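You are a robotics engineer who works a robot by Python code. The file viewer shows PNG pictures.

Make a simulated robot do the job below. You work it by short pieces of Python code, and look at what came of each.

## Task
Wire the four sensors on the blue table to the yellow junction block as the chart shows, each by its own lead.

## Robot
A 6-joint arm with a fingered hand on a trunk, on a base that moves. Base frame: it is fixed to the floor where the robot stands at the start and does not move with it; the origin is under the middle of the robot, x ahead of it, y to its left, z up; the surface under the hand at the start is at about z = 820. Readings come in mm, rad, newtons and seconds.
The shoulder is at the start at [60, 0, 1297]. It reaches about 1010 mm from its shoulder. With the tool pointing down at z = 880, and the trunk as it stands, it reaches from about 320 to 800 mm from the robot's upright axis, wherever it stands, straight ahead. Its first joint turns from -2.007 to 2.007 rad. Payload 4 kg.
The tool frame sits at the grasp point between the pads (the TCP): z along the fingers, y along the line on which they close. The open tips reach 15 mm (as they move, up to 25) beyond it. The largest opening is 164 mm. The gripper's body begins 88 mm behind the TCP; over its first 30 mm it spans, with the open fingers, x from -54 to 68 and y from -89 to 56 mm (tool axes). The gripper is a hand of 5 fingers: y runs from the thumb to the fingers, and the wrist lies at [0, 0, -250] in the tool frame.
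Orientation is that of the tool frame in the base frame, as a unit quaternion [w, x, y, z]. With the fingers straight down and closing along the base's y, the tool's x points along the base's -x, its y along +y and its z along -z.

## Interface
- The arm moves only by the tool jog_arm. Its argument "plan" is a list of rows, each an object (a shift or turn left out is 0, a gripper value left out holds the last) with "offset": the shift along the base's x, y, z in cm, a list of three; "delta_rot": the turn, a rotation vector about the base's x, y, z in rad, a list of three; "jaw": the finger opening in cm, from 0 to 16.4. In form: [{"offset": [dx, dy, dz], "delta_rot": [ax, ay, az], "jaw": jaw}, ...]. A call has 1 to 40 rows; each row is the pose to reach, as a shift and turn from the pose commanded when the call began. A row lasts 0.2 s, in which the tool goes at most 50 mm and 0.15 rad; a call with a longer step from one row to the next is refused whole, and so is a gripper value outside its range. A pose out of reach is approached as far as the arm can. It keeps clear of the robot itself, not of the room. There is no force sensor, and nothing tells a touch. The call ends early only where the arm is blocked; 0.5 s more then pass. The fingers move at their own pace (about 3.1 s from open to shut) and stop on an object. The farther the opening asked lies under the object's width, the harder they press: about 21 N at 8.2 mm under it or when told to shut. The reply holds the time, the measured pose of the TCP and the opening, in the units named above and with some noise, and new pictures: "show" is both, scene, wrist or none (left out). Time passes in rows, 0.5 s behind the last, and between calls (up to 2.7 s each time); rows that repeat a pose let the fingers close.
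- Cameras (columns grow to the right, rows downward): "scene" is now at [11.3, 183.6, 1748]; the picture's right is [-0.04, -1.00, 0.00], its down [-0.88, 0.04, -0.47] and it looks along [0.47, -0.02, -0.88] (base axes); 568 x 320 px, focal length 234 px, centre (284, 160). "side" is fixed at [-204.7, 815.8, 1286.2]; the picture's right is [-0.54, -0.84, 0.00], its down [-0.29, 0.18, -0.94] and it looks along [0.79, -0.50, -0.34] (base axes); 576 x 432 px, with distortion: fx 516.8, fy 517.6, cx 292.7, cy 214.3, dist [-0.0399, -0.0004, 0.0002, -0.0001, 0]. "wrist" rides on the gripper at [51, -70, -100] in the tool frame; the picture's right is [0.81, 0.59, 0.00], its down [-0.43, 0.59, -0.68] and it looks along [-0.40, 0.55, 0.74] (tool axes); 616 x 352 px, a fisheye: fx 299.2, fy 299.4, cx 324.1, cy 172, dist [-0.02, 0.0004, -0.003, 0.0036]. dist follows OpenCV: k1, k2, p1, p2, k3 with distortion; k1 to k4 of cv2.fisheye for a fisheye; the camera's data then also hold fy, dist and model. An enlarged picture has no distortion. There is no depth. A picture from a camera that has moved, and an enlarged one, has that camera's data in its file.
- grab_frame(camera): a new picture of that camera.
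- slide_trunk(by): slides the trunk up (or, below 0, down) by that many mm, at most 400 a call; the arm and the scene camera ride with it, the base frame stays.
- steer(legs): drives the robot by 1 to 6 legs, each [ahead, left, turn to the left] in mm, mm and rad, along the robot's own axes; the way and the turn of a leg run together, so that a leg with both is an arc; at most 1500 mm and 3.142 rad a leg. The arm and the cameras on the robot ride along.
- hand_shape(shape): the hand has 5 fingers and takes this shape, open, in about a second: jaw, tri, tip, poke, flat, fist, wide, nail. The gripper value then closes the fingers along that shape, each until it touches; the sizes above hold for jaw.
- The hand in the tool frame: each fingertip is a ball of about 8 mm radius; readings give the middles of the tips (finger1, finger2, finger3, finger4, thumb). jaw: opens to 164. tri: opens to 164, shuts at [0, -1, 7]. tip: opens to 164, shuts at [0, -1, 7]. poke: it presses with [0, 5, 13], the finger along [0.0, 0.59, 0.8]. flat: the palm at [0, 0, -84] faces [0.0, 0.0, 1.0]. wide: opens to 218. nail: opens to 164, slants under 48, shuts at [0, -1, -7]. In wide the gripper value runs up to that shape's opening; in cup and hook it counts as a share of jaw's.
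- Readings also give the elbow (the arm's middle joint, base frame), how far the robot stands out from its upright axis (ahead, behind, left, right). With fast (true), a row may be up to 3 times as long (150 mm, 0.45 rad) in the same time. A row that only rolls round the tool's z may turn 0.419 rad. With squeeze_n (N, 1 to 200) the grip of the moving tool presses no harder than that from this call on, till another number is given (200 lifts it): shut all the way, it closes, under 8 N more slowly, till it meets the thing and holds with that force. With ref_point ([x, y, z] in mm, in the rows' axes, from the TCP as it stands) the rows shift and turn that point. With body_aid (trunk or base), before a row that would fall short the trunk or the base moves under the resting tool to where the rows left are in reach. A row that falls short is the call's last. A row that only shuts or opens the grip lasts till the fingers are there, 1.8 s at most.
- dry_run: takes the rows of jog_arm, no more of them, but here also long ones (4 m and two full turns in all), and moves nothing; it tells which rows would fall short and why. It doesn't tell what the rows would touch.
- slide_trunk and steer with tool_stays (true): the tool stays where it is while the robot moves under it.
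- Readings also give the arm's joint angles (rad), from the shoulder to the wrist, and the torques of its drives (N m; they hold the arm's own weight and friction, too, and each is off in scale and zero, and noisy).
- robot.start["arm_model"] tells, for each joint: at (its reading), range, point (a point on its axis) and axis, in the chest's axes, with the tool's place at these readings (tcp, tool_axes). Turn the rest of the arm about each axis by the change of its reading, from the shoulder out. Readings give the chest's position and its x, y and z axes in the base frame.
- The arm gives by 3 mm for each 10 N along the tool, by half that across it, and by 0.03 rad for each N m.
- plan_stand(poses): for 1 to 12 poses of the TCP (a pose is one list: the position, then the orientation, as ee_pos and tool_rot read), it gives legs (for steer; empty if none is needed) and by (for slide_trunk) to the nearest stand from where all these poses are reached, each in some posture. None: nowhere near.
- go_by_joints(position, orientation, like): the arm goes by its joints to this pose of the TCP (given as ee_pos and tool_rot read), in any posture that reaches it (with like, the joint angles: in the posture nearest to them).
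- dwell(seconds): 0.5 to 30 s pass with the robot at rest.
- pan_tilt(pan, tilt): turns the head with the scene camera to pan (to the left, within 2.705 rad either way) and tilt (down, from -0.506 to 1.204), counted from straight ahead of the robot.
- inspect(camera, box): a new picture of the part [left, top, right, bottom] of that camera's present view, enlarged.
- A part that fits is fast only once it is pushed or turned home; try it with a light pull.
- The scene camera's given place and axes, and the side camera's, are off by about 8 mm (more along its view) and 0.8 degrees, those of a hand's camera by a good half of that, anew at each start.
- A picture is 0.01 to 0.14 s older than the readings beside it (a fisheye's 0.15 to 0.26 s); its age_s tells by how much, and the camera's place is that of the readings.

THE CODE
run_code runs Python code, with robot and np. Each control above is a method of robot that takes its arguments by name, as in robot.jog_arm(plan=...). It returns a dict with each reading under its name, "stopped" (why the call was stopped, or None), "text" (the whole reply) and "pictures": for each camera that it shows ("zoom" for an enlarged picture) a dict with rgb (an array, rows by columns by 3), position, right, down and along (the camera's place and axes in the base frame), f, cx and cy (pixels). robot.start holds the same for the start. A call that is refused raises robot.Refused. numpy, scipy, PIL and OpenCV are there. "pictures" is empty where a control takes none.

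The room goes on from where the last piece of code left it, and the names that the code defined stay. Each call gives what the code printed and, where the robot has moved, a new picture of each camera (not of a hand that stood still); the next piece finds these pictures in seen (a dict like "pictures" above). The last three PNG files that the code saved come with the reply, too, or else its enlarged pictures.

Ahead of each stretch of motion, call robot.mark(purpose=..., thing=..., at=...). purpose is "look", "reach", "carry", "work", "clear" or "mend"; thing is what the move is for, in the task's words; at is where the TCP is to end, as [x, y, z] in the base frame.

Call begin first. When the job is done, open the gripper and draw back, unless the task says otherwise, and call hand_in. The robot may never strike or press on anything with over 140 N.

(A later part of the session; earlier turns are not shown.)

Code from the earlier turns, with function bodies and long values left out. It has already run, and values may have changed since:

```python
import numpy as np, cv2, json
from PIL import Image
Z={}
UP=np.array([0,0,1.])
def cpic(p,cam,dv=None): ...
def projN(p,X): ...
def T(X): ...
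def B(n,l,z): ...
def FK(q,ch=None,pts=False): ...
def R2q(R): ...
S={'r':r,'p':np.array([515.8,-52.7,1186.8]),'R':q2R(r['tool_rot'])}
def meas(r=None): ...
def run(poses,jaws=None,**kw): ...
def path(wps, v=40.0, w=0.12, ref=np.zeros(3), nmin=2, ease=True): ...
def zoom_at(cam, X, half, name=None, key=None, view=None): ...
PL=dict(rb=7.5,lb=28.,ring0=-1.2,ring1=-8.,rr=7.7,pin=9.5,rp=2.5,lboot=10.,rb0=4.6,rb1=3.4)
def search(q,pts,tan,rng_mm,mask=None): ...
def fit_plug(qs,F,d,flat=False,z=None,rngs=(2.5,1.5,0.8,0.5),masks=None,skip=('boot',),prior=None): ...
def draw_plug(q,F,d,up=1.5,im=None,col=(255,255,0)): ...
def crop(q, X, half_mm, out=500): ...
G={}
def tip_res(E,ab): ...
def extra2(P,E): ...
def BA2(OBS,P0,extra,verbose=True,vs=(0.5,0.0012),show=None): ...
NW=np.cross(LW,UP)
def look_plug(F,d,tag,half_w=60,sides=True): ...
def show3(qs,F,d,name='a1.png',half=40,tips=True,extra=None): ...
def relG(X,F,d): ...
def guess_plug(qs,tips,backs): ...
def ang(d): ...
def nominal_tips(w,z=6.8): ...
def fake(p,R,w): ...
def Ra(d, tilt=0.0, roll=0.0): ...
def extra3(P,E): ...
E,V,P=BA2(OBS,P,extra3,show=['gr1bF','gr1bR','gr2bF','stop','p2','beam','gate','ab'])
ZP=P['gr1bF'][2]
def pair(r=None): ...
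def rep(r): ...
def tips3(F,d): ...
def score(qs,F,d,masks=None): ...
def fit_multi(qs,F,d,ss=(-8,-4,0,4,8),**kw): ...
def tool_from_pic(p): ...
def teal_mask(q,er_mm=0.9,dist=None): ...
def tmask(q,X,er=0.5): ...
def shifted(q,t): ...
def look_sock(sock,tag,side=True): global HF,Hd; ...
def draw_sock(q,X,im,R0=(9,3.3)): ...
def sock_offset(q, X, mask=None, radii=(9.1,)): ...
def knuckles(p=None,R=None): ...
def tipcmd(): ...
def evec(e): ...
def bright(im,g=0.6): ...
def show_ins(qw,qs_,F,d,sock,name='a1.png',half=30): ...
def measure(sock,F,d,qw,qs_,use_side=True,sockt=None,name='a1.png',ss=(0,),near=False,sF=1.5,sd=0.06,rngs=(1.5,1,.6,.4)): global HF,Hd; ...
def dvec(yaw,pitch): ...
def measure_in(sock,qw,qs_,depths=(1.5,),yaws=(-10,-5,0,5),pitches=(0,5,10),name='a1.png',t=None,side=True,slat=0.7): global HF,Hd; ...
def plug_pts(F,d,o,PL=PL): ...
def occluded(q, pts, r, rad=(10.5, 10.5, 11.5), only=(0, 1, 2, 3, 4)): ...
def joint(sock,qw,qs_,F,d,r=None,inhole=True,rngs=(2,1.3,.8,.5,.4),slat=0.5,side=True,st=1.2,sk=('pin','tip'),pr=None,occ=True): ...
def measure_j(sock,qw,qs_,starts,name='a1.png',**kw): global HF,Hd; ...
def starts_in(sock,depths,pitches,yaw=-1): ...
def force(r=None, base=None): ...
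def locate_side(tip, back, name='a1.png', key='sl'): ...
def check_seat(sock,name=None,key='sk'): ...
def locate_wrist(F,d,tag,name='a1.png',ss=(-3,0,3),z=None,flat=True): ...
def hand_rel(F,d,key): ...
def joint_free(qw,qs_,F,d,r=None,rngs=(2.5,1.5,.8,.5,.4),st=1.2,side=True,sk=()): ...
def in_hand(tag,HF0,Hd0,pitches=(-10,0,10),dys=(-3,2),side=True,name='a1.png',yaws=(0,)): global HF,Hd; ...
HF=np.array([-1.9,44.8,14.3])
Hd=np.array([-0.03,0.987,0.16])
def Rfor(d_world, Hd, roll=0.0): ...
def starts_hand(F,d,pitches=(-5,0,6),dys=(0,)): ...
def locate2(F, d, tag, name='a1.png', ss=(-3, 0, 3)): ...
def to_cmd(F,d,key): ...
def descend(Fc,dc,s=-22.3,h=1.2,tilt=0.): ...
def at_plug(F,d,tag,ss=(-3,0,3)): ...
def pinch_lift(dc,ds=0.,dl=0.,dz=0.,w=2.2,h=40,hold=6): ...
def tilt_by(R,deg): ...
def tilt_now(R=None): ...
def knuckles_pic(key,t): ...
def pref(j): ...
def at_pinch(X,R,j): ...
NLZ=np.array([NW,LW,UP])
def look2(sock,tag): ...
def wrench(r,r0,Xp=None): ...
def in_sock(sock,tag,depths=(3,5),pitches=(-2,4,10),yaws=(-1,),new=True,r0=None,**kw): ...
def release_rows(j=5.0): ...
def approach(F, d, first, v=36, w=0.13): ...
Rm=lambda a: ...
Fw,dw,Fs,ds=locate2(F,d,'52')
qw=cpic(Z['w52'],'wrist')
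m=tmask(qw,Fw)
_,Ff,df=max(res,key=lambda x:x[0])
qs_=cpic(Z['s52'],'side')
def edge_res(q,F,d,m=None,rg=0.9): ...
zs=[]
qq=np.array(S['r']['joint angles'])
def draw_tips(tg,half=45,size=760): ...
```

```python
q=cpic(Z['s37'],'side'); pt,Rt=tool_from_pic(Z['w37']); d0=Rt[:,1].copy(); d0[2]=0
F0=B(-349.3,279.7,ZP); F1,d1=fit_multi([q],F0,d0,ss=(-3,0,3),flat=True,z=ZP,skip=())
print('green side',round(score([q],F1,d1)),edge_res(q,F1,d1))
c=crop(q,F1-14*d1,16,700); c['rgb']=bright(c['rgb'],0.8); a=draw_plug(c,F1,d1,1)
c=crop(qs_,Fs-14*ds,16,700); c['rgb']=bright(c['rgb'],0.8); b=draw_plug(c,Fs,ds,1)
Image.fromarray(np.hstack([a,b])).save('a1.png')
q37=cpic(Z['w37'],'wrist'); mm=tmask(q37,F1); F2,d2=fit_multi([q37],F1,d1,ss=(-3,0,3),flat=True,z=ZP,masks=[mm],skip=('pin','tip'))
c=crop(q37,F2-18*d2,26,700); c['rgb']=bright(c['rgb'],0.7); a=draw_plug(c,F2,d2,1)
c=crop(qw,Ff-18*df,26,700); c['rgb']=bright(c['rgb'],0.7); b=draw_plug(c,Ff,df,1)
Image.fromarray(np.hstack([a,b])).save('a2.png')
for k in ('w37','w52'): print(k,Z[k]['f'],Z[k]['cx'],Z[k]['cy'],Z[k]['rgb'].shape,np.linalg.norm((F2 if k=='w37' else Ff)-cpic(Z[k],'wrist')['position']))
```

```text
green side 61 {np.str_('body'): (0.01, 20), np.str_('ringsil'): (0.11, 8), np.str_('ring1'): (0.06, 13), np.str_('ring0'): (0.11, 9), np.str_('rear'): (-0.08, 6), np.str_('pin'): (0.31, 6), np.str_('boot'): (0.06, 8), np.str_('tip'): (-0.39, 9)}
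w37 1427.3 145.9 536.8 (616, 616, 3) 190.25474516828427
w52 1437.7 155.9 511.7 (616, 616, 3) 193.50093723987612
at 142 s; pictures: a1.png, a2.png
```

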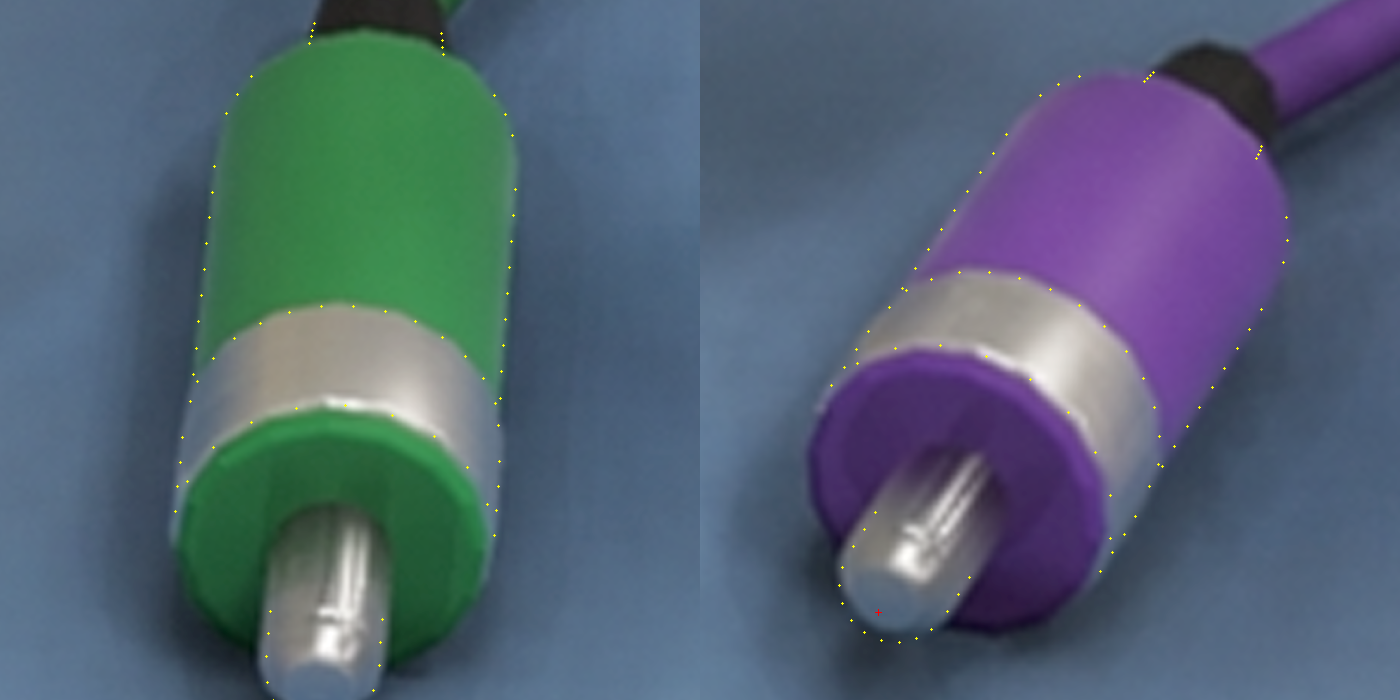

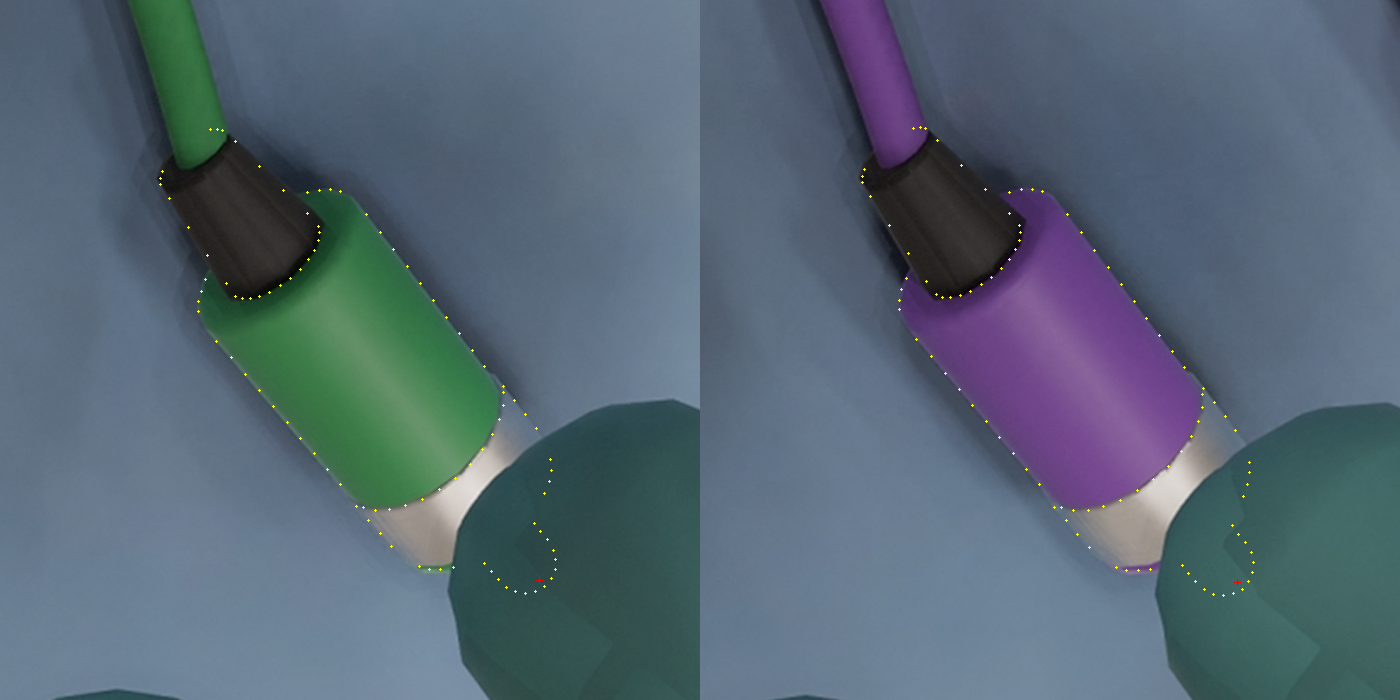

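```python
def on_table(q,F,d):
    # free-depth fit moved along the camera's ray onto the table
    m=tmask(q,F); d0=d.copy(); d0[2]=0; d0/=np.linalg.norm(d0)
    Ff,df=fit_plug([q],F,d0,rngs=(1.5,1,.6,.4),masks=[m],skip=('pin','tip'),flat=True); C=Ff-20*df; o=q['position']
    C2=o+(C-o)*(ZP-o[2])/(C[2]-o[2]); df[2]=0; print('score',round(score([q],Ff,df,[m])),'free dz',round(C[2]-ZP,1)); return C2+20*df,df
Fw,dw=on_table(qw,Fw,dw); print(relG(Fw,Fs,ds))
Fc,dc=to_cmd(Fw,dw,'w52'); print('cmd frame rel side',relG(Fc,Fs,ds))
Fc[2]=ZP
r=descend(Fc,dc,h=1.0)
```

```text
score 63 free dz -5.4
[-3.19 -1.07 -0.  ]
cmd frame rel side [-1.8   0.32  1.18]
t 143.0 stopped None tcp(T) [-361.35   11.84  834.7 ] err [ 0.6  -0.65 -0.47] rot err mrad [-1.64  5.77 -4.55] w 40.1
  q [-0.75  0.4   0.    2.17  0.01  0.57 -1.37] tq [  1.66 -13.48   0.16  -6.81  -0.07  -0.18  -0.04] chest z 1098.0
  tips f2,f3,th [[16.9, 22.5, 7.2], [-16.1, 22.6, 6.9], [-0.5, -28.4, 6.5]]
at 143 s; pictures: scene, wrist, side
```

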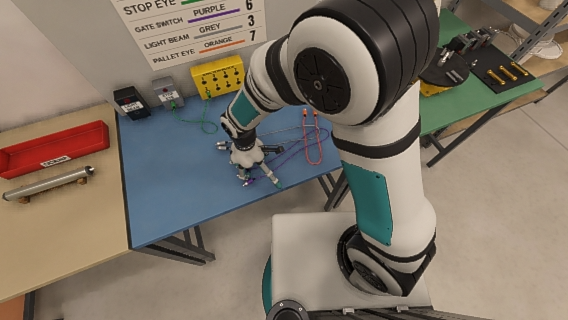

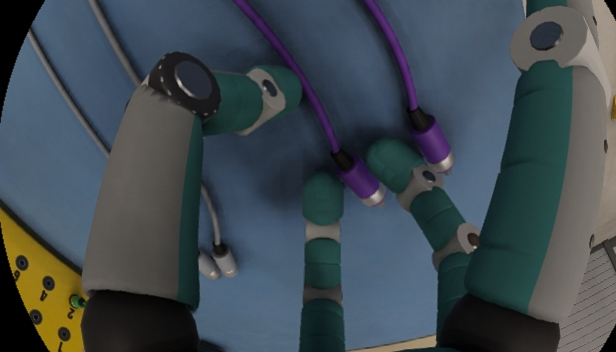

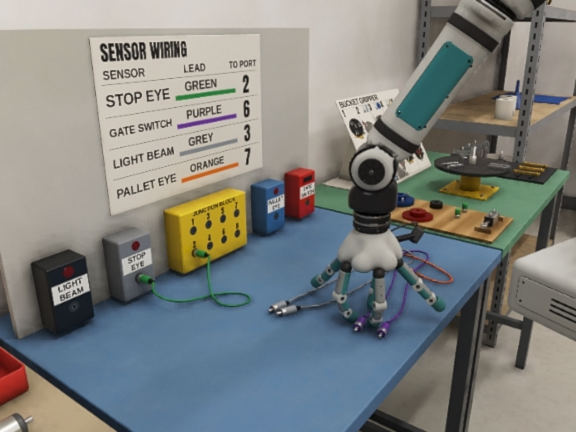

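```python
def at_plug2(F,d,tag):
    zoom_at('wrist',F-18*d,60,None,'w'+tag,'w'+tag); q=cpic(Z['w'+tag],'wrist'); S['r'+tag]=S['r']; m=tmask(q,F)
    F1,d1=fit_multi([q],F,d,ss=(-3,0,3),flat=True,z=ZP,masks=[m],skip=('pin','tip'))
    Fw,dw=on_table(q,F1,d1); hand_rel(Fw,dw,'w'+tag)
    c=crop(q,Fw-18*dw,40,640); c['rgb']=bright(c['rgb'],0.7); a=draw_plug(c,Fw,dw,1)
    zoom_at('side',F-14*d,48,None,'s'+tag); c=crop(cpic(Z['s'+tag],'side'),F-14*d,40,640); c['rgb']=bright(c['rgb'],0.8)
    Image.fromarray(np.hstack([a,c['rgb']])).save('a1.png')
    print('reading: tips rel side estimate',[relG(meas()[0]+meas()[1]@np.array(S['r']['fingertips'][i]),F,d).round(1).tolist() for i in (1,2,4)])
    return Fw,dw
Fw,dw=at_plug2(Fs,ds,'53')
```

```text
score 64 free dz -3.7
tips rel plug (s,right,up) [[-22.6, -17.7, 1.1], [-22.6, 15.3, 1.2], [-73.5, -0.3, 1.7]] in hand [-0.73 45.13  8.24] [0. 1. 0.]
reading: tips rel side estimate [[-24.5, -16.1, 0.1], [-24.7, 16.9, 0.3], [-75.6, 1.0, 0.6]]
at 143 s; pictures: a1.png
```

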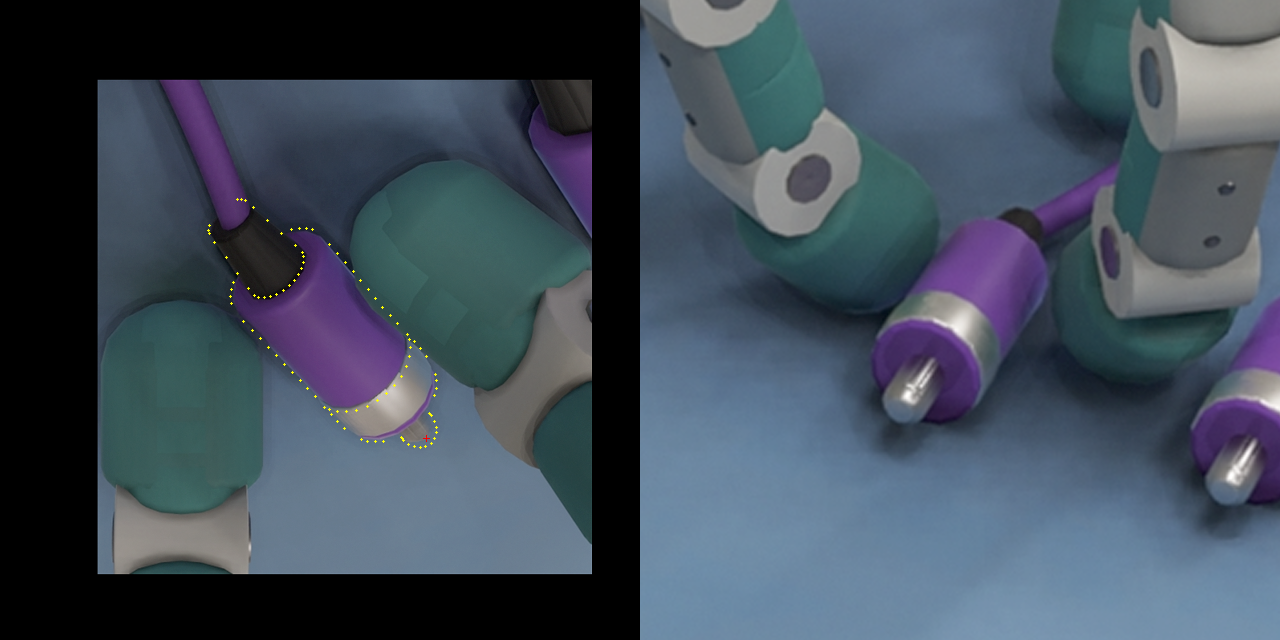

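```python
def pinch_lift2(dc,ds=0.,dl=0.,dz=-1.0,fw=4.,w=2.2,h=40):
    p1=S['p']+ds*dc+dl*np.cross(dc,UP)+dz*UP; R=S['R']
    seq=[(0,3.6),(0.25,3.15),(0.55,2.7),(0.85,w),(1,None),(1,None),(1,None)]
    poses=[(p1+a*fw*dc,R) for a,_ in seq]+[(p1+fw*dc+a*h*UP,R) for a in (0.07,0.22,0.45,0.7,0.9,1)]
    return run(poses,[j for _,j in seq]+[None]*6)
robot.mark(purpose='carry',thing='purple plug to port 6',at=(P['p6']-48*NW+10*UP).tolist())
r=pinch_lift2(dc,ds=0.5,dl=0.4)
```

```text
t 146.1 stopped None tcp(T) [-362.17   16.43  874.6 ] err [ 0.23 -0.56  0.43] rot err mrad [-1.64  5.77 -4.55] w 23.4
  q [-0.77  0.31  0.    2.17  0.    0.66 -1.36] tq [  1.7  -12.13  -0.13  -7.92  -0.06   0.06  -0.14] chest z 1097.9
  tips f2,f3,th [[11.9, 15.3, 6.1], [-11.2, 16.3, 7.0], [0.5, -19.1, 5.9]]
at 146 s; pictures: scene, wrist, side
```

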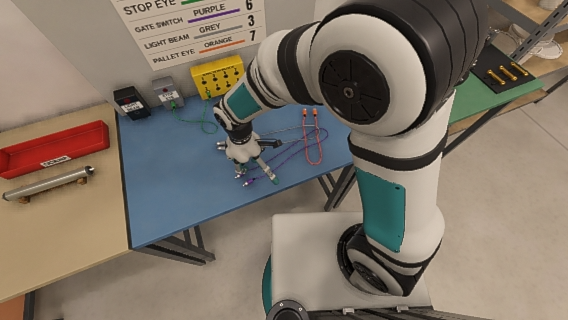

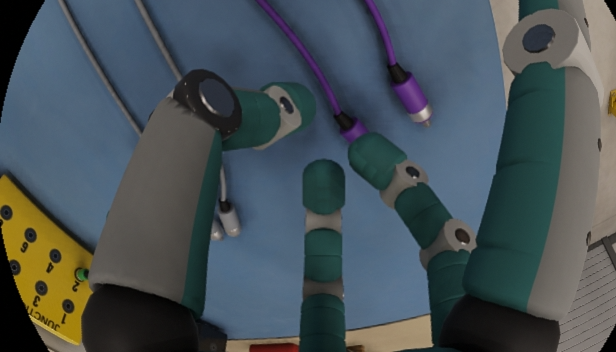

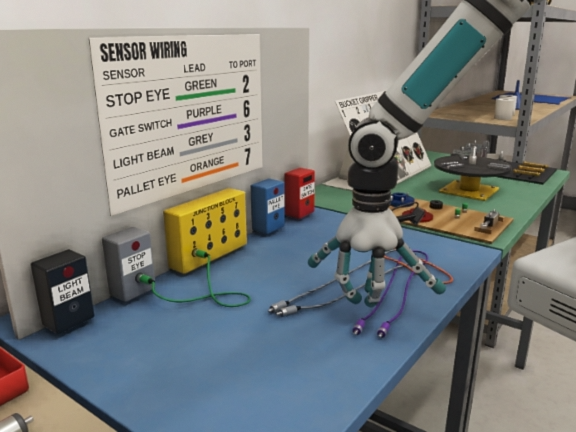

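```python
q=cpic(Z['w53'],'wrist'); m=tmask(q,Fw)
F1,d1=fit_plug([q],Fw,dw,rngs=(1,.6,.5),masks=[m],skip=('pin','tip'),flat=True,z=ZP); print(edge_res(q,F1,d1,m))
PL0=dict(PL)
def set_scale(k):
    for n in ('rb','lb','ring0','ring1','rr','rb0','rb1','lboot'): PL[n]=PL0[n]*k
in_hand('54',np.array([-0.5,38.5,8]),np.array([0,1.,0]),pitches=(-4,3),dys=(-2,2))
```

```text
{np.str_('body'): (0.04, 17), np.str_('ringsil'): (-0.11, 8), np.str_('ring1'): (0.01, 13), np.str_('front'): (-0.1, 8), np.str_('rear'): (-0.01, 8), np.str_('pin'): (0.19, 5), np.str_('boot'): (0.21, 8), np.str_('tip'): (0.04, 8), np.str_('base'): (-0.04, 13), np.str_('end'): (0.2, 5)}
score 23.5 in hand [ 3.6  29.41 -3.47] [-0.06  1.    0.02] shift [-0.15  9.38 -6.4 ]
score 12.1 in hand [-1.8  34.34 11.74] [-0.16  0.93  0.32] shift [-2.29 -0.53 -0.74]
score 11.7 in hand [ 0.29 37.02  4.66] [-0.07  1.    0.03] shift [ 0.02  1.08 -1.51]
at 146 s; pictures: a1.png
```

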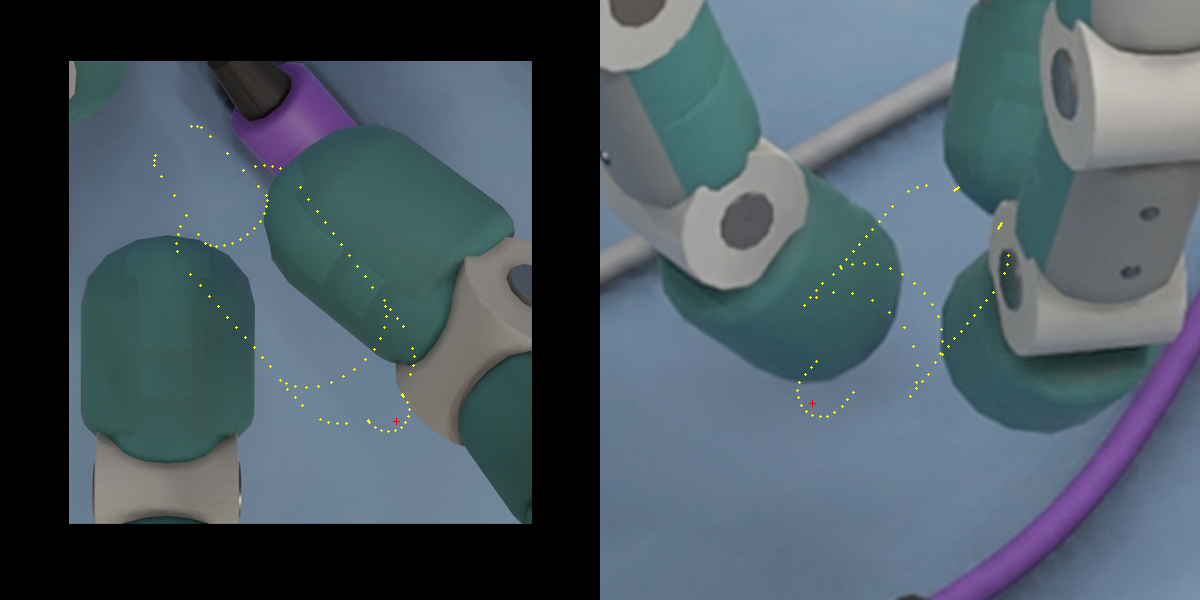

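```python
F0,d0=Fs.copy(),ds.copy()
zoom_at('side',F0-14*d0,48,None,'s54b'); q=cpic(Z['s54b'],'side')
F1,d1=fit_multi([q],F0,d0,ss=(-5,0,5),flat=True,z=ZP,skip=()); print('moved',relG(F1,F0,d0),ang(d1),round(score([q],F1,d1)))
Image.fromarray(draw_tips('53',40,900)).save('a1.png')
# green pick-up: wrist against side
q37=cpic(Z['w37'],'wrist'); qs37=cpic(Z['s37'],'side'); dg=tool_from_pic(Z['w37'])[1][:,1].copy(); dg[2]=0
Fg,dg=fit_multi([qs37],B(-349.3,279.7,ZP),dg,ss=(-3,0,3),flat=True,z=ZP,skip=())
Fgw,dgw=fit_plug([q37],Fg,dg,rngs=(2.5,1.5,1,.6,.4),masks=[tmask(q37,Fg)],skip=('pin','tip'),flat=True)
print('green: wrist(free) rel side',relG(Fgw,Fg,dg),' with reading pose',relG(Fgw+meas(S['r37'])[0]-tool_from_pic(Z['w37'])[0],Fg,dg))
for tg in ('52','53'):
    q=cpic(Z['w'+tg],'wrist'); Fp,dp_=fit_plug([q],Fs-4*UP,ds,rngs=(2.5,1.5,1,.6,.4),masks=[tmask(q,Fs)],skip=('pin','tip'),flat=True)
    print(tg,'purple: wrist(free) rel side',relG(Fp,Fs,ds),' with reading pose',relG(Fp+meas(S['r'+tg])[0]-tool_from_pic(Z['w'+tg])[0],Fs,ds))
for k in ('r37','r38','r9','r52','r53'): print(k,S[k]['joint torques'],S[k]['joint angles'],T(meas(S[k])[0]))
```

```text
moved [ 8.98 -2.38  0.01] [104.25  -0.03] 58
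green: wrist(free) rel side [-0.52  2.32 -0.28]  with reading pose [ 1.67  1.78 -1.16]
52 purple: wrist(free) rel side [ 0.06  0.61 -5.36]  with reading pose [ 1.5   2.08 -4.83]
53 purple: wrist(free) rel side [ 0.77  2.85 -3.85]  with reading pose [ 1.15  3.29 -4.83]
r37 [1.7, -19.67, 0.03, -9.15, -0.06, 0.04, -0.11] [-1.101, 0.646, 0.0, 1.614, 0.002, 0.883, -1.468] [-324.46  242.6   876.6 ]
r38 [2.71, -19.31, 0.69, -7.63, -0.17, -0.13, -0.15] [-1.103, 0.721, 0.0, 1.609, 0.005, 0.813, -1.475] [-322.35  243.09  835.3 ]
r9 [0.8, -19.26, -0.16, -7.81, -0.09, 0.02, 0.06] [-1.051, 0.672, 0.0, 1.691, -0.052, 0.812, -0.862] [-318.7   195.05  836.8 ]
r52 [1.98, -13.65, 0.15, -7.38, 0.06, -0.08, -0.06] [-0.752, 0.309, 0.0, 2.173, 0.003, 0.665, -1.37] [-362.21   12.38  875.7 ]
r53 [1.66, -13.48, 0.16, -6.81, -0.07, -0.18, -0.04] [-0.75, 0.401, 0.0, 2.175, 0.005, 0.569, -1.374] [-361.35   11.84  834.7 ]
at 146 s; pictures: a1.png
```

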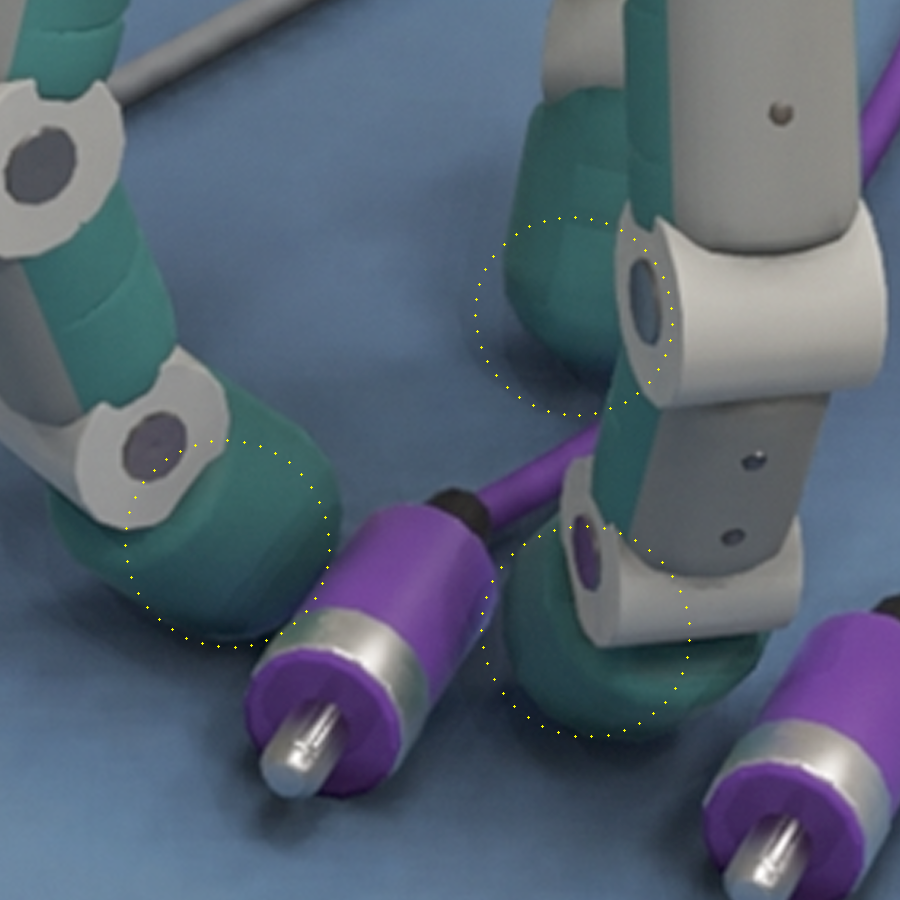

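```python
G['pu1']=(F1,d1); ims=[]
for nm,tip,back in (('pu2',(378.5,337),(388,322.5)),('gy1',(268,310),(287,303)),('gy2',(276,313),(299,308))):
    try:
        Fx,dx=locate_side(tip,back,None,'sl'+nm); G[nm]=(Fx,dx)
        zoom_at('wrist',Fx-18*dx,45,None,'wx'+nm); q=cpic(Z['wx'+nm],'wrist'); m=tmask(q,Fx); best=None
        for dz in (0,-4):
            for s_ in (-3,0,3):
                Fp,dp_=fit_plug([q],Fx+dz*UP+s_*dx,dx,rngs=(2.5,1.5,1,.6,.4),masks=[m],skip=('pin','tip'),flat=True); sc=score([q],Fp,dp_,[m])
                if best is None or sc>best[0]: best=(sc,Fp,dp_)
        sc,Fp,dp_=best; o=S['p']-tool_from_pic(Z['wx'+nm])[0]
        print(nm,'score',round(sc),'rel side, command pose',relG(Fp+o,Fx,dx),ang(dp_),'dist',np.linalg.norm(Fp-q['position']))
        c=crop(q,Fp-18*dp_,30,520); c['rgb']=bright(c['rgb'],0.7); ims.append(draw_plug(c,Fp,dp_,1))
    except Exception as ex: print(nm,ex)
Image.fromarray(np.hstack(ims)).save('a1.png')
```

```text
pu2 'numpy.ndarray' object is not callable
gy1 'numpy.ndarray' object is not callable
gy2 'numpy.ndarray' object is not callable
Traceback (most recent call last):
  File "code154", line 14, in <module>
    Image.fromarray(np.hstack(ims)).save('a1.png')
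                    ~~~~~~~~~^^^^^
ValueError: need at least one array to concatenate
at 146 s; pictures: none, as the robot has not moved
```

```python
import linecache
L_=linecache.getlines('code5'); i_=[i for i,l in enumerate(L_) if l.startswith('def ray(')][0]; exec(''.join(L_[i_:i_+11]))
# any other helper overwritten?
import re
defs=set()
for k in list(linecache.cache):
    if k.startswith('code'):
        for l in linecache.getlines(k):
            mm_=re.match(r'def (\w+)\(',l)
            if mm_: defs.add(mm_.group(1))
print([n for n in defs if not callable(globals().get(n))])
def xcheck():
  ims=[]
  for nm,tip,back in (('pu2',(378.5,337),(388,322.5)),('gy1',(268,310),(287,303)),('gy2',(276,313),(299,308))):
        Fx,dx=locate_side(tip,back,None,'sl'+nm); G[nm]=(Fx,dx)
        zoom_at('wrist',Fx-18*dx,45,None,'wx'+nm); q=cpic(Z['wx'+nm],'wrist'); m=tmask(q,Fx); best=None
        for dz in (0,-4):
            for s_ in (-3,0,3):
                Fp,dp_=fit_plug([q],Fx+dz*UP+s_*dx,dx,rngs=(2.5,1.5,1,.6,.4),masks=[m],skip=('pin','tip'),flat=True); sc=score([q],Fp,dp_,[m])
                if best is None or sc>best[0]: best=(sc,Fp,dp_)
        sc,Fp,dp_=best; o=S['p']-tool_from_pic(Z['wx'+nm])[0]
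        print(nm,'score',round(sc),'rel side, command pose',relG(Fp+o,Fx,dx),ang(dp_),'dist',np.linalg.norm(Fp-q['position']))
        c=crop(q,Fp-18*dp_,30,520); c['rgb']=bright(c['rgb'],0.7); ims.append(draw_plug(c,Fp,dp_,1))
  Image.fromarray(np.hstack(ims)).save('a1.png')
xcheck()
```

```text
['xcheck']
score 55 [-411.28   50.51  827.46] [101.21   0.  ]
pu2 score 68 rel side, command pose [-0.81  2.17 -0.67] [100.83  -1.34] dist 179.25434065845192
score 48 [-222.41   93.9   827.47] [79.47  0.  ]
gy1 score 30 rel side, command pose [ 4.08  4.83 -3.96] [81.    0.06] dist 276.6487840998951
score 56 [-241.64   93.66  827.47] [65.39  0.  ]
gy2 score 66 rel side, command pose [ 0.52  1.23 -0.17] [65.45 -0.24] dist 258.1361562263788
at 146 s; pictures: a1.png
```

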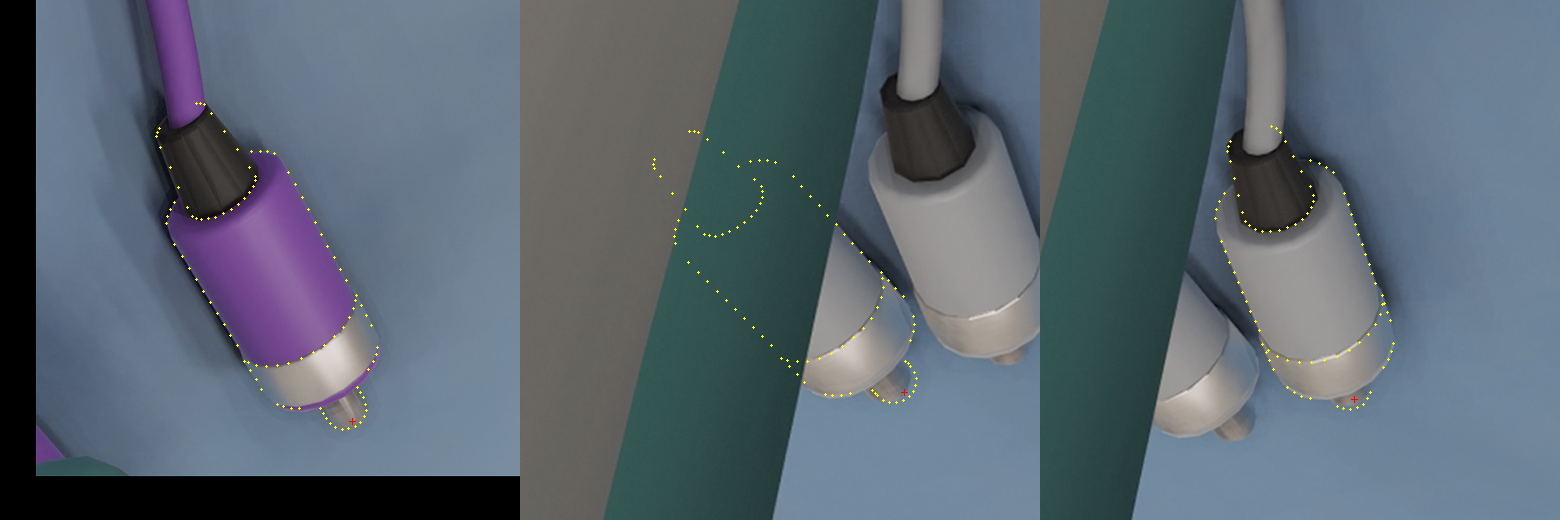

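```python
Fs,ds=G['pu1']; dc=ds.copy(); dc[2]=0; dc/=np.linalg.norm(dc)
Fc=Fs-1.0*dc+1.3*np.cross(dc,UP); Fc[2]=ZP
R=Ra(dc,0); ref=np.array([0,22.6,6.8]); X=Fc-21.3*dc+1.5*UP
robot.mark(purpose='mend',thing='purple lead, first plug',at=(X-R@ref).tolist())
poses=path([(X+20*UP,R),(X,R)],v=9,ref=ref); print(len(poses))
r=run(poses,[4.0]+[None]*(len(poses)-1))
```

```text
6
t 147.6 stopped None tcp(T) [-362.76   22.75  835.3 ] err [-0.02 -0.41 -0.47] rot err mrad [ 0.   -0.    1.42] w 40.4
  q [-0.78  0.41  0.    2.17  0.    0.56 -1.41] tq [  0.95 -13.75   0.26  -6.67   0.07  -0.01   0.02] chest z 1098.0
  tips f2,f3,th [[17.1, 23.0, 6.2], [-16.6, 23.5, 6.8], [-0.3, -28.1, 6.1]]
at 148 s; pictures: scene, wrist, side
```

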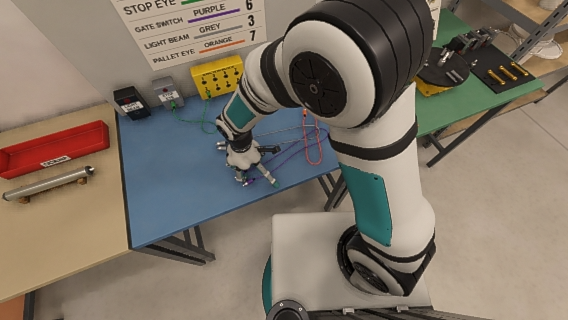

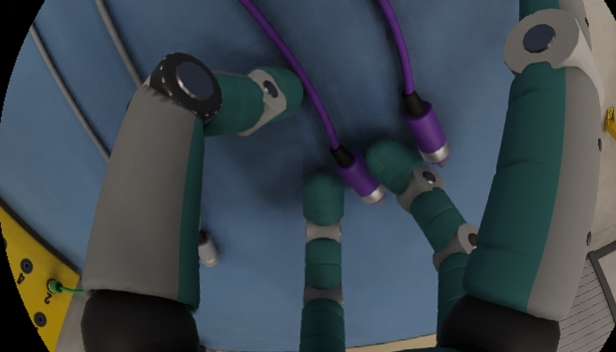

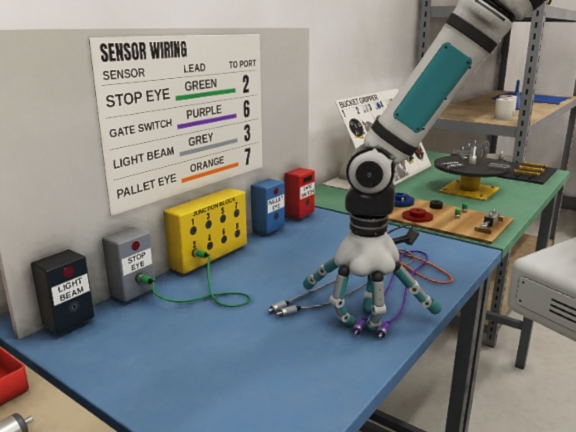

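```python
Fw,dw=at_plug2(Fs,ds,'55')
```

```text
score 55 free dz -1.9
tips rel plug (s,right,up) [[-20.9, -17.1, 2.4], [-20.2, 16.6, 1.9], [-71.9, 0.6, 2.5]] in hand [-0.12 43.8   8.63] [-0.01  1.   -0.  ]
reading: tips rel side estimate [[-22.3, -16.0, 1.6], [-21.8, 17.7, 1.0], [-73.4, 1.5, 1.7]]
at 148 s; pictures: a1.png
```

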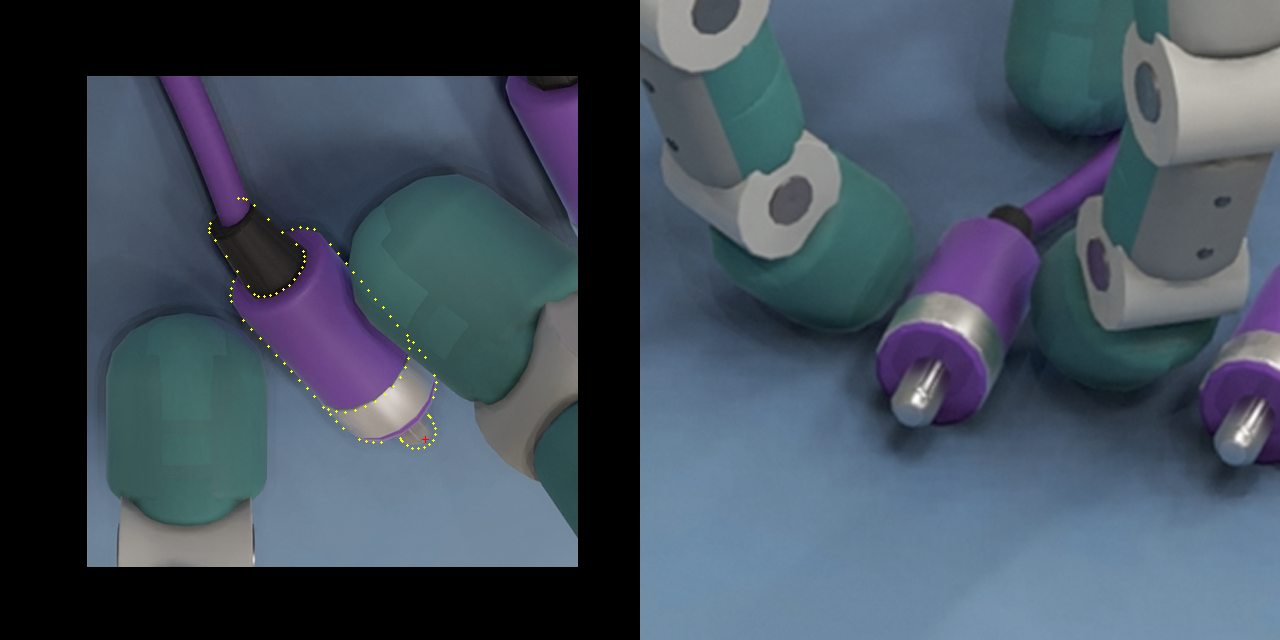

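```python
q38=cpic(Z['w38'],'wrist'); d38=tool_from_pic(Z['w38'])[1][:,1].copy()
F38,d38=on_table(q38,B(-349.22,278.63,ZP),d38); pt,Rt=tool_from_pic(Z['w38']); print('green in hand before closing',Rt.T@(F38-pt))
p1=S['p']-0.7*UP; R=S['R']
r=run([(p1,R)]*5,[None]+[2.2]*4)
```

```text
score 50 free dz 0.1
green in hand before closing [-0.66 44.04  7.73]
t 149.1 stopped None tcp(T) [-362.62   22.27  835.4 ] err [ 0.12 -0.89  0.33] rot err mrad [1.91 0.6  1.42] w 23.2
  q [-0.78  0.41  0.    2.17  0.    0.56 -1.41] tq [  1.55 -13.46   0.57  -6.84  -0.04  -0.1   -0.07] chest z 1098.0
  tips f2,f3,th [[11.4, 9.2, 2.2], [-10.5, 6.3, 2.1], [-0.6, -6.0, -1.7]]
at 149 s; pictures: scene, wrist, side
```

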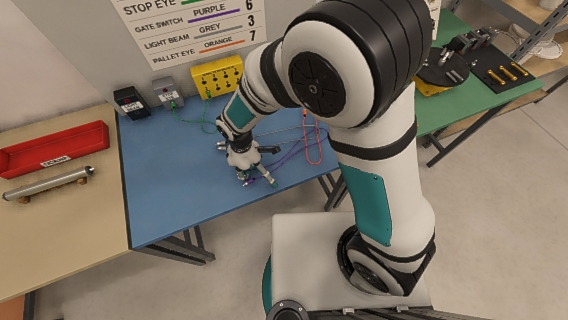

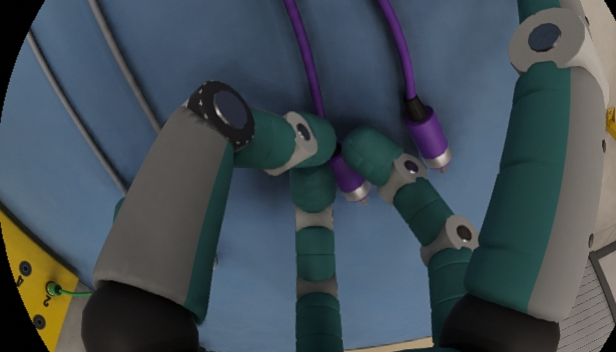

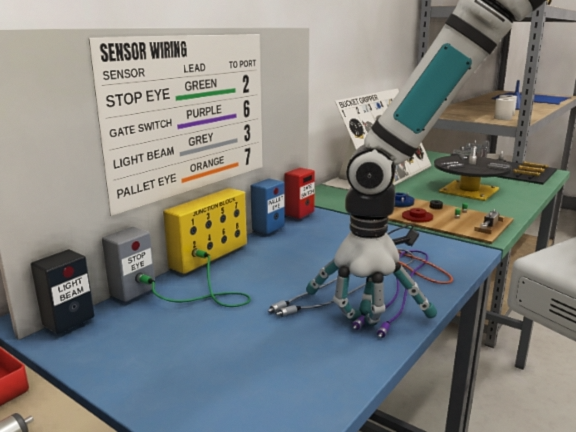

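```python
Fw2,dw2=at_plug2(Fs-3*ds,ds,'56'); print(relG(Fw2,Fw,dw))
```

```text
score 20 free dz -1.0
tips rel plug (s,right,up) [[-25.1, -11.8, 5.0], [-28.8, 10.0, 5.1], [-40.7, -0.3, 8.9]] in hand [ 0.53 34.71  7.27] [0.03 1.   0.  ]
reading: tips rel side estimate [[-33.6, -10.2, 5.7], [-36.5, 11.7, 5.8], [-48.8, 1.8, 9.6]]
[-9.5  -0.31  0.  ]
at 149 s; pictures: a1.png
```

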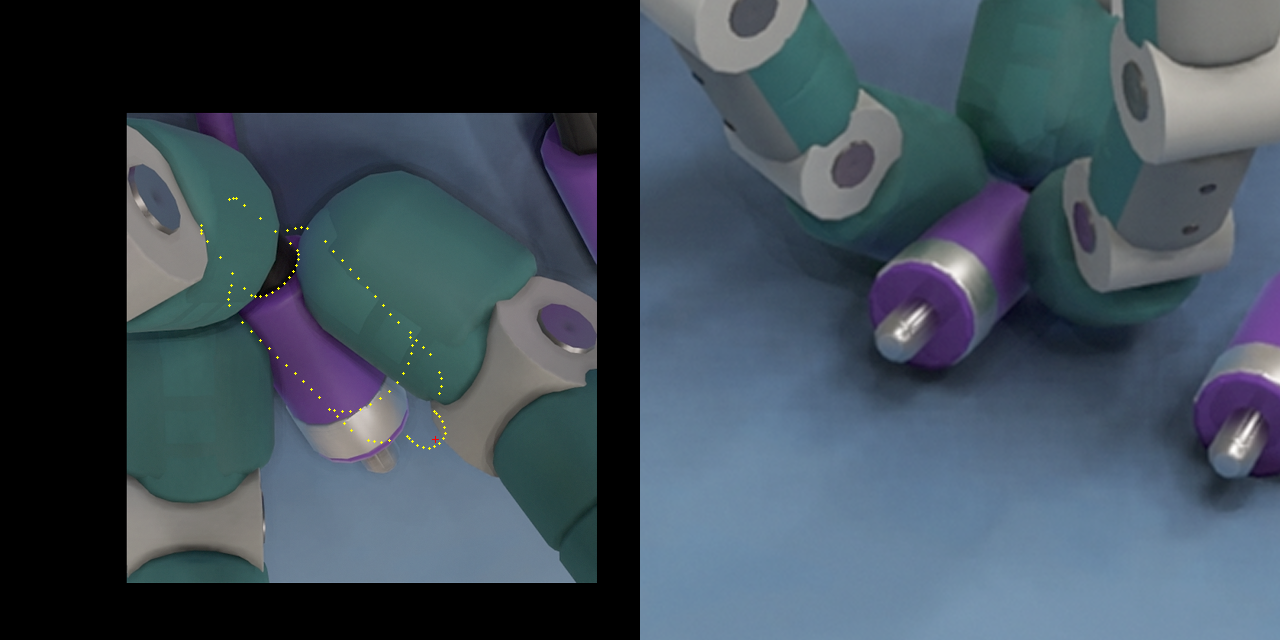

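```python
in_hand('57',np.array([-3,36.,4]),np.array([-0.12,0.99,0]),pitches=(-6,0,6),dys=(-2,2),yaws=(-5,5))
pt,Rt=tool_from_pic(Z['w57']); print([relG(pt+Rt@np.array(S['r']['fingertips'][i]),pt+Rt@HF,Rt@Hd).round(1).tolist() for i in (1,2,4)]); print(T(pt+Rt@HF),ang(Rt@Hd))
```

```text
score 84.6 in hand [-5.44 34.31  6.37] [-0.16  0.98 -0.03] shift [-0.89 -2.42  0.8 ]
score 84.5 in hand [-5.35 34.17  6.26] [-0.16  0.98 -0.02] shift [-0.89 -2.3   0.65]
score 84.0 in hand [-5.45 34.31  6.38] [-0.16  0.98 -0.03] shift [-0.83 -2.49  0.75]
[[-27.3, -12.6, 4.9], [-26.6, 9.5, 5.1], [-40.2, 1.7, 9.2]]
[-366.34   57.27  828.38] [95.04  1.88]
at 149 s; pictures: a1.png
```

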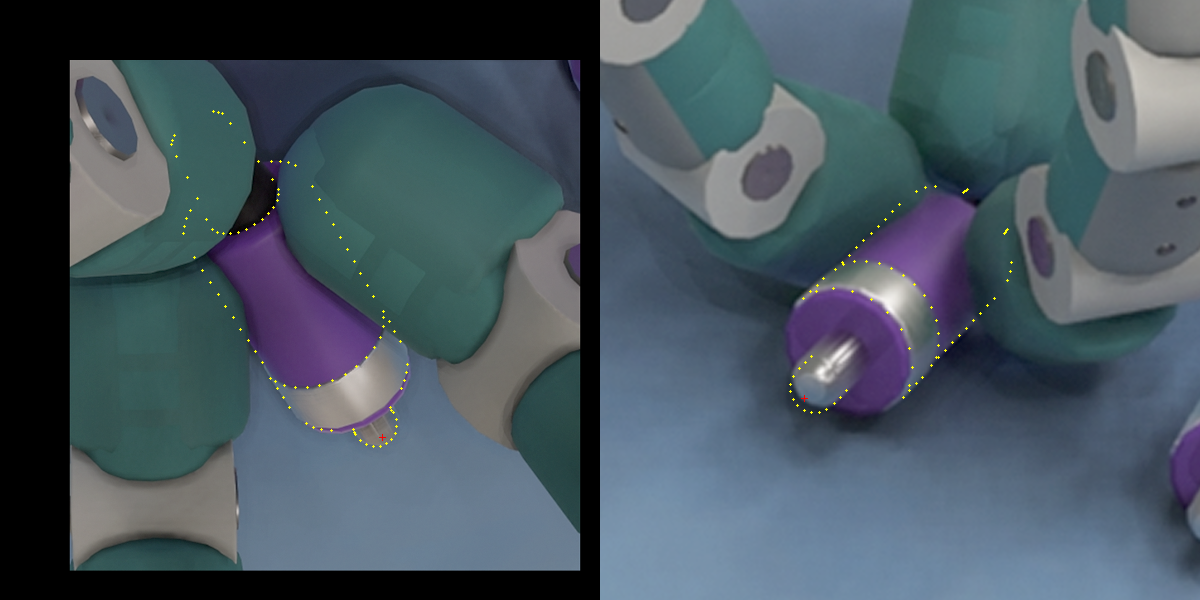

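```python
ks=sorted([k for k in linecache.cache if re.match(r'code\d+$',k)],key=lambda k:int(k[4:]))
print(len(ks),ks[:3],ks[-3:])
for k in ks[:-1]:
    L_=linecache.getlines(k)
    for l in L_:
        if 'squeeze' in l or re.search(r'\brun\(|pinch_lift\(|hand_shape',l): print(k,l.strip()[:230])
```

```text
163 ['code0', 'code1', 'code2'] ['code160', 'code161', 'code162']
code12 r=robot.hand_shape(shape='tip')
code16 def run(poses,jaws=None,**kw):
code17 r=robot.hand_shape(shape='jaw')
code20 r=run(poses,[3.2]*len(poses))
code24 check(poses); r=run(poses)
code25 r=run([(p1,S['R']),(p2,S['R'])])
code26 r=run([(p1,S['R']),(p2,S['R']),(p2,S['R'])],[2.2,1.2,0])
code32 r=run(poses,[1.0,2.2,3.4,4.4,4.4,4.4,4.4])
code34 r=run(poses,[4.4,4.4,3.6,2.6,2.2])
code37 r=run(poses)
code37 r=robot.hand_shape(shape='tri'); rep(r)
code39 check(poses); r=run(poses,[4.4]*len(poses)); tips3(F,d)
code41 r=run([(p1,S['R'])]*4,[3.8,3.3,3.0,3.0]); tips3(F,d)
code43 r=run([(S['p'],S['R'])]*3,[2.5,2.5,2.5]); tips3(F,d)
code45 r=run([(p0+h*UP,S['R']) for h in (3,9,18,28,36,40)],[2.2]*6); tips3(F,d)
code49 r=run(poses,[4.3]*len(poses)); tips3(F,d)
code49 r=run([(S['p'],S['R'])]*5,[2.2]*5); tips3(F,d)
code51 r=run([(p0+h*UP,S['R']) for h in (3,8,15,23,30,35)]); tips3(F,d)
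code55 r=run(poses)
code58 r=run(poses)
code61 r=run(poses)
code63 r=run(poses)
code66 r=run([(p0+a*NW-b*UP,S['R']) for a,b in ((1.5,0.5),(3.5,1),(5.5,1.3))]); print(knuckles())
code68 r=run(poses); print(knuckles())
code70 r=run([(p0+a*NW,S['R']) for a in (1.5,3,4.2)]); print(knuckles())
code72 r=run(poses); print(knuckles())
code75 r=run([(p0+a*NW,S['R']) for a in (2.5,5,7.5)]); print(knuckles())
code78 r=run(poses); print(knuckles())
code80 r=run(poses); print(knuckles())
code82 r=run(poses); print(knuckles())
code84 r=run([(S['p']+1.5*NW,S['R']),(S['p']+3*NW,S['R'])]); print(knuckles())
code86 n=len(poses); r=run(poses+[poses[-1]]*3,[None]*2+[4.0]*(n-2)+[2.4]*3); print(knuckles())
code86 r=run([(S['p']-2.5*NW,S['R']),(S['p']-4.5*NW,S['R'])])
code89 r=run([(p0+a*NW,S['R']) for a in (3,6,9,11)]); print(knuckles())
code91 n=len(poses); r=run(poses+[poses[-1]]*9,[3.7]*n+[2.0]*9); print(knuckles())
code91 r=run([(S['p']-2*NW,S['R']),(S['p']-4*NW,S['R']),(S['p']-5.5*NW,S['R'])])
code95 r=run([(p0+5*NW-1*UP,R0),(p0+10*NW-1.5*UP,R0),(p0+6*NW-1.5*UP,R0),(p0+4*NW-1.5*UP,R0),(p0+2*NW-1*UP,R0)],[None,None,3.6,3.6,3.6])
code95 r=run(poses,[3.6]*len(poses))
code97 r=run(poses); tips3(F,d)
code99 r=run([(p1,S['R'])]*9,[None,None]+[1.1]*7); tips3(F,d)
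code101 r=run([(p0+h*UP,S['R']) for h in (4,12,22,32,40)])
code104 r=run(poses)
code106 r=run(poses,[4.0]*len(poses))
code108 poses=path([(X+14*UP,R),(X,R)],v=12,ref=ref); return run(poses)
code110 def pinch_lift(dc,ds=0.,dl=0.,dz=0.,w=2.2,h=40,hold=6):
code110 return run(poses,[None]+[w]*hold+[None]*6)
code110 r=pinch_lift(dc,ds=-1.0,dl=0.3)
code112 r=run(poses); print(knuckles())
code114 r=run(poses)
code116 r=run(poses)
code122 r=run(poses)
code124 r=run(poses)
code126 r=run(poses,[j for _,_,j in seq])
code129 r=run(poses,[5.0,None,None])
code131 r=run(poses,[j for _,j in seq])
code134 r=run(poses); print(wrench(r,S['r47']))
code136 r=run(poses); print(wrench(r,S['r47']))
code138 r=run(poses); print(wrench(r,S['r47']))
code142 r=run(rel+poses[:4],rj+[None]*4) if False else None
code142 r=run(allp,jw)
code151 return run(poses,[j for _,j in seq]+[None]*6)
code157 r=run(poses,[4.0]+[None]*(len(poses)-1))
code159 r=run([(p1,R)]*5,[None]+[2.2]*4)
at 149 s; pictures: none, as the robot has not moved
```

```python
r=run([(S['p'],S['R'])]*3,[2.2]*3,squeeze_n=2)
```

```text
t 150.2 stopped None tcp(T) [-361.99   23.1   836.3 ] err [ 0.76 -0.06  1.23] rot err mrad [1.91 0.6  1.42] w 22.5
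  q [-0.78  0.41  0.    2.17  0.01  0.56 -1.41] tq [  0.56 -11.15   0.01  -5.74   0.22  -0.12  -0.1 ] chest z 1097.8
  tips f2,f3,th [[12.9, 17.2, 7.1], [-12.9, 16.8, 6.7], [-0.5, -19.7, 7.6]]
at 150 s; pictures: scene, wrist, side
```

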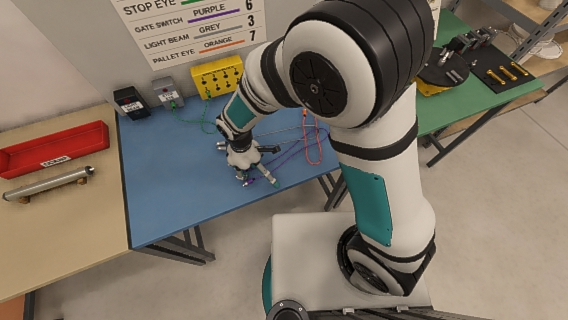

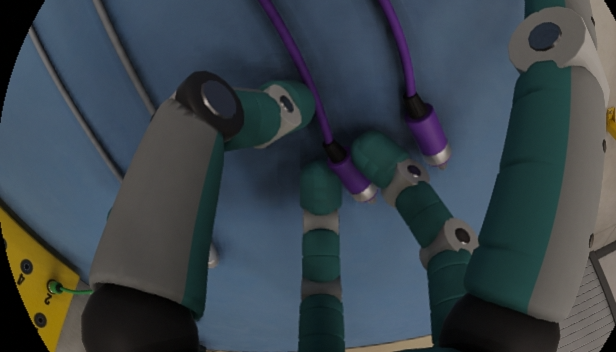

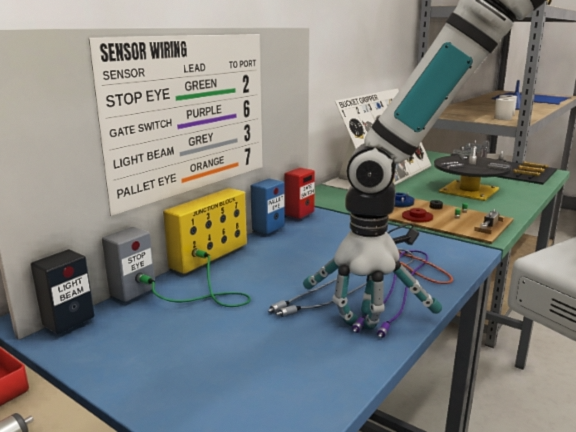

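```python
def held(tag,F0,d0=(0,1.,0),**kw):
    in_hand(tag,np.array(F0,float),np.array(d0,float),**kw)
    pt,Rt=tool_from_pic(Z['w'+tag]); print('tips rel plug',[relG(pt+Rt@np.array(S['r']['fingertips'][i]),pt+Rt@HF,Rt@Hd).round(1).tolist() for i in (1,2,4)],'plug',T(pt+Rt@HF),ang(Rt@Hd))
held('58',[-4,38.,7],[-0.1,0.99,0],pitches=(-3,3),dys=(-3,0,3),yaws=(-4,4))
```

```text
score 98.6 in hand [-3.34 39.62  9.15] [-0.07  0.99  0.02] shift [-1.71 -0.49 -0.34]
score 98.6 in hand [-3.35 39.65  9.18] [-0.07  0.99  0.02] shift [-1.7  -0.52 -0.31]
score 98.1 in hand [-3.34 39.67  9.18] [-0.07  0.99  0.02] shift [-1.47 -0.81 -0.48]
tips rel plug [[-23.4, -14.6, 1.6], [-22.0, 11.1, 2.1], [-59.1, 1.4, 0.6]] plug [-369.38   61.49  827.81] [100.3  -0.8]
at 150 s; pictures: a1.png
```

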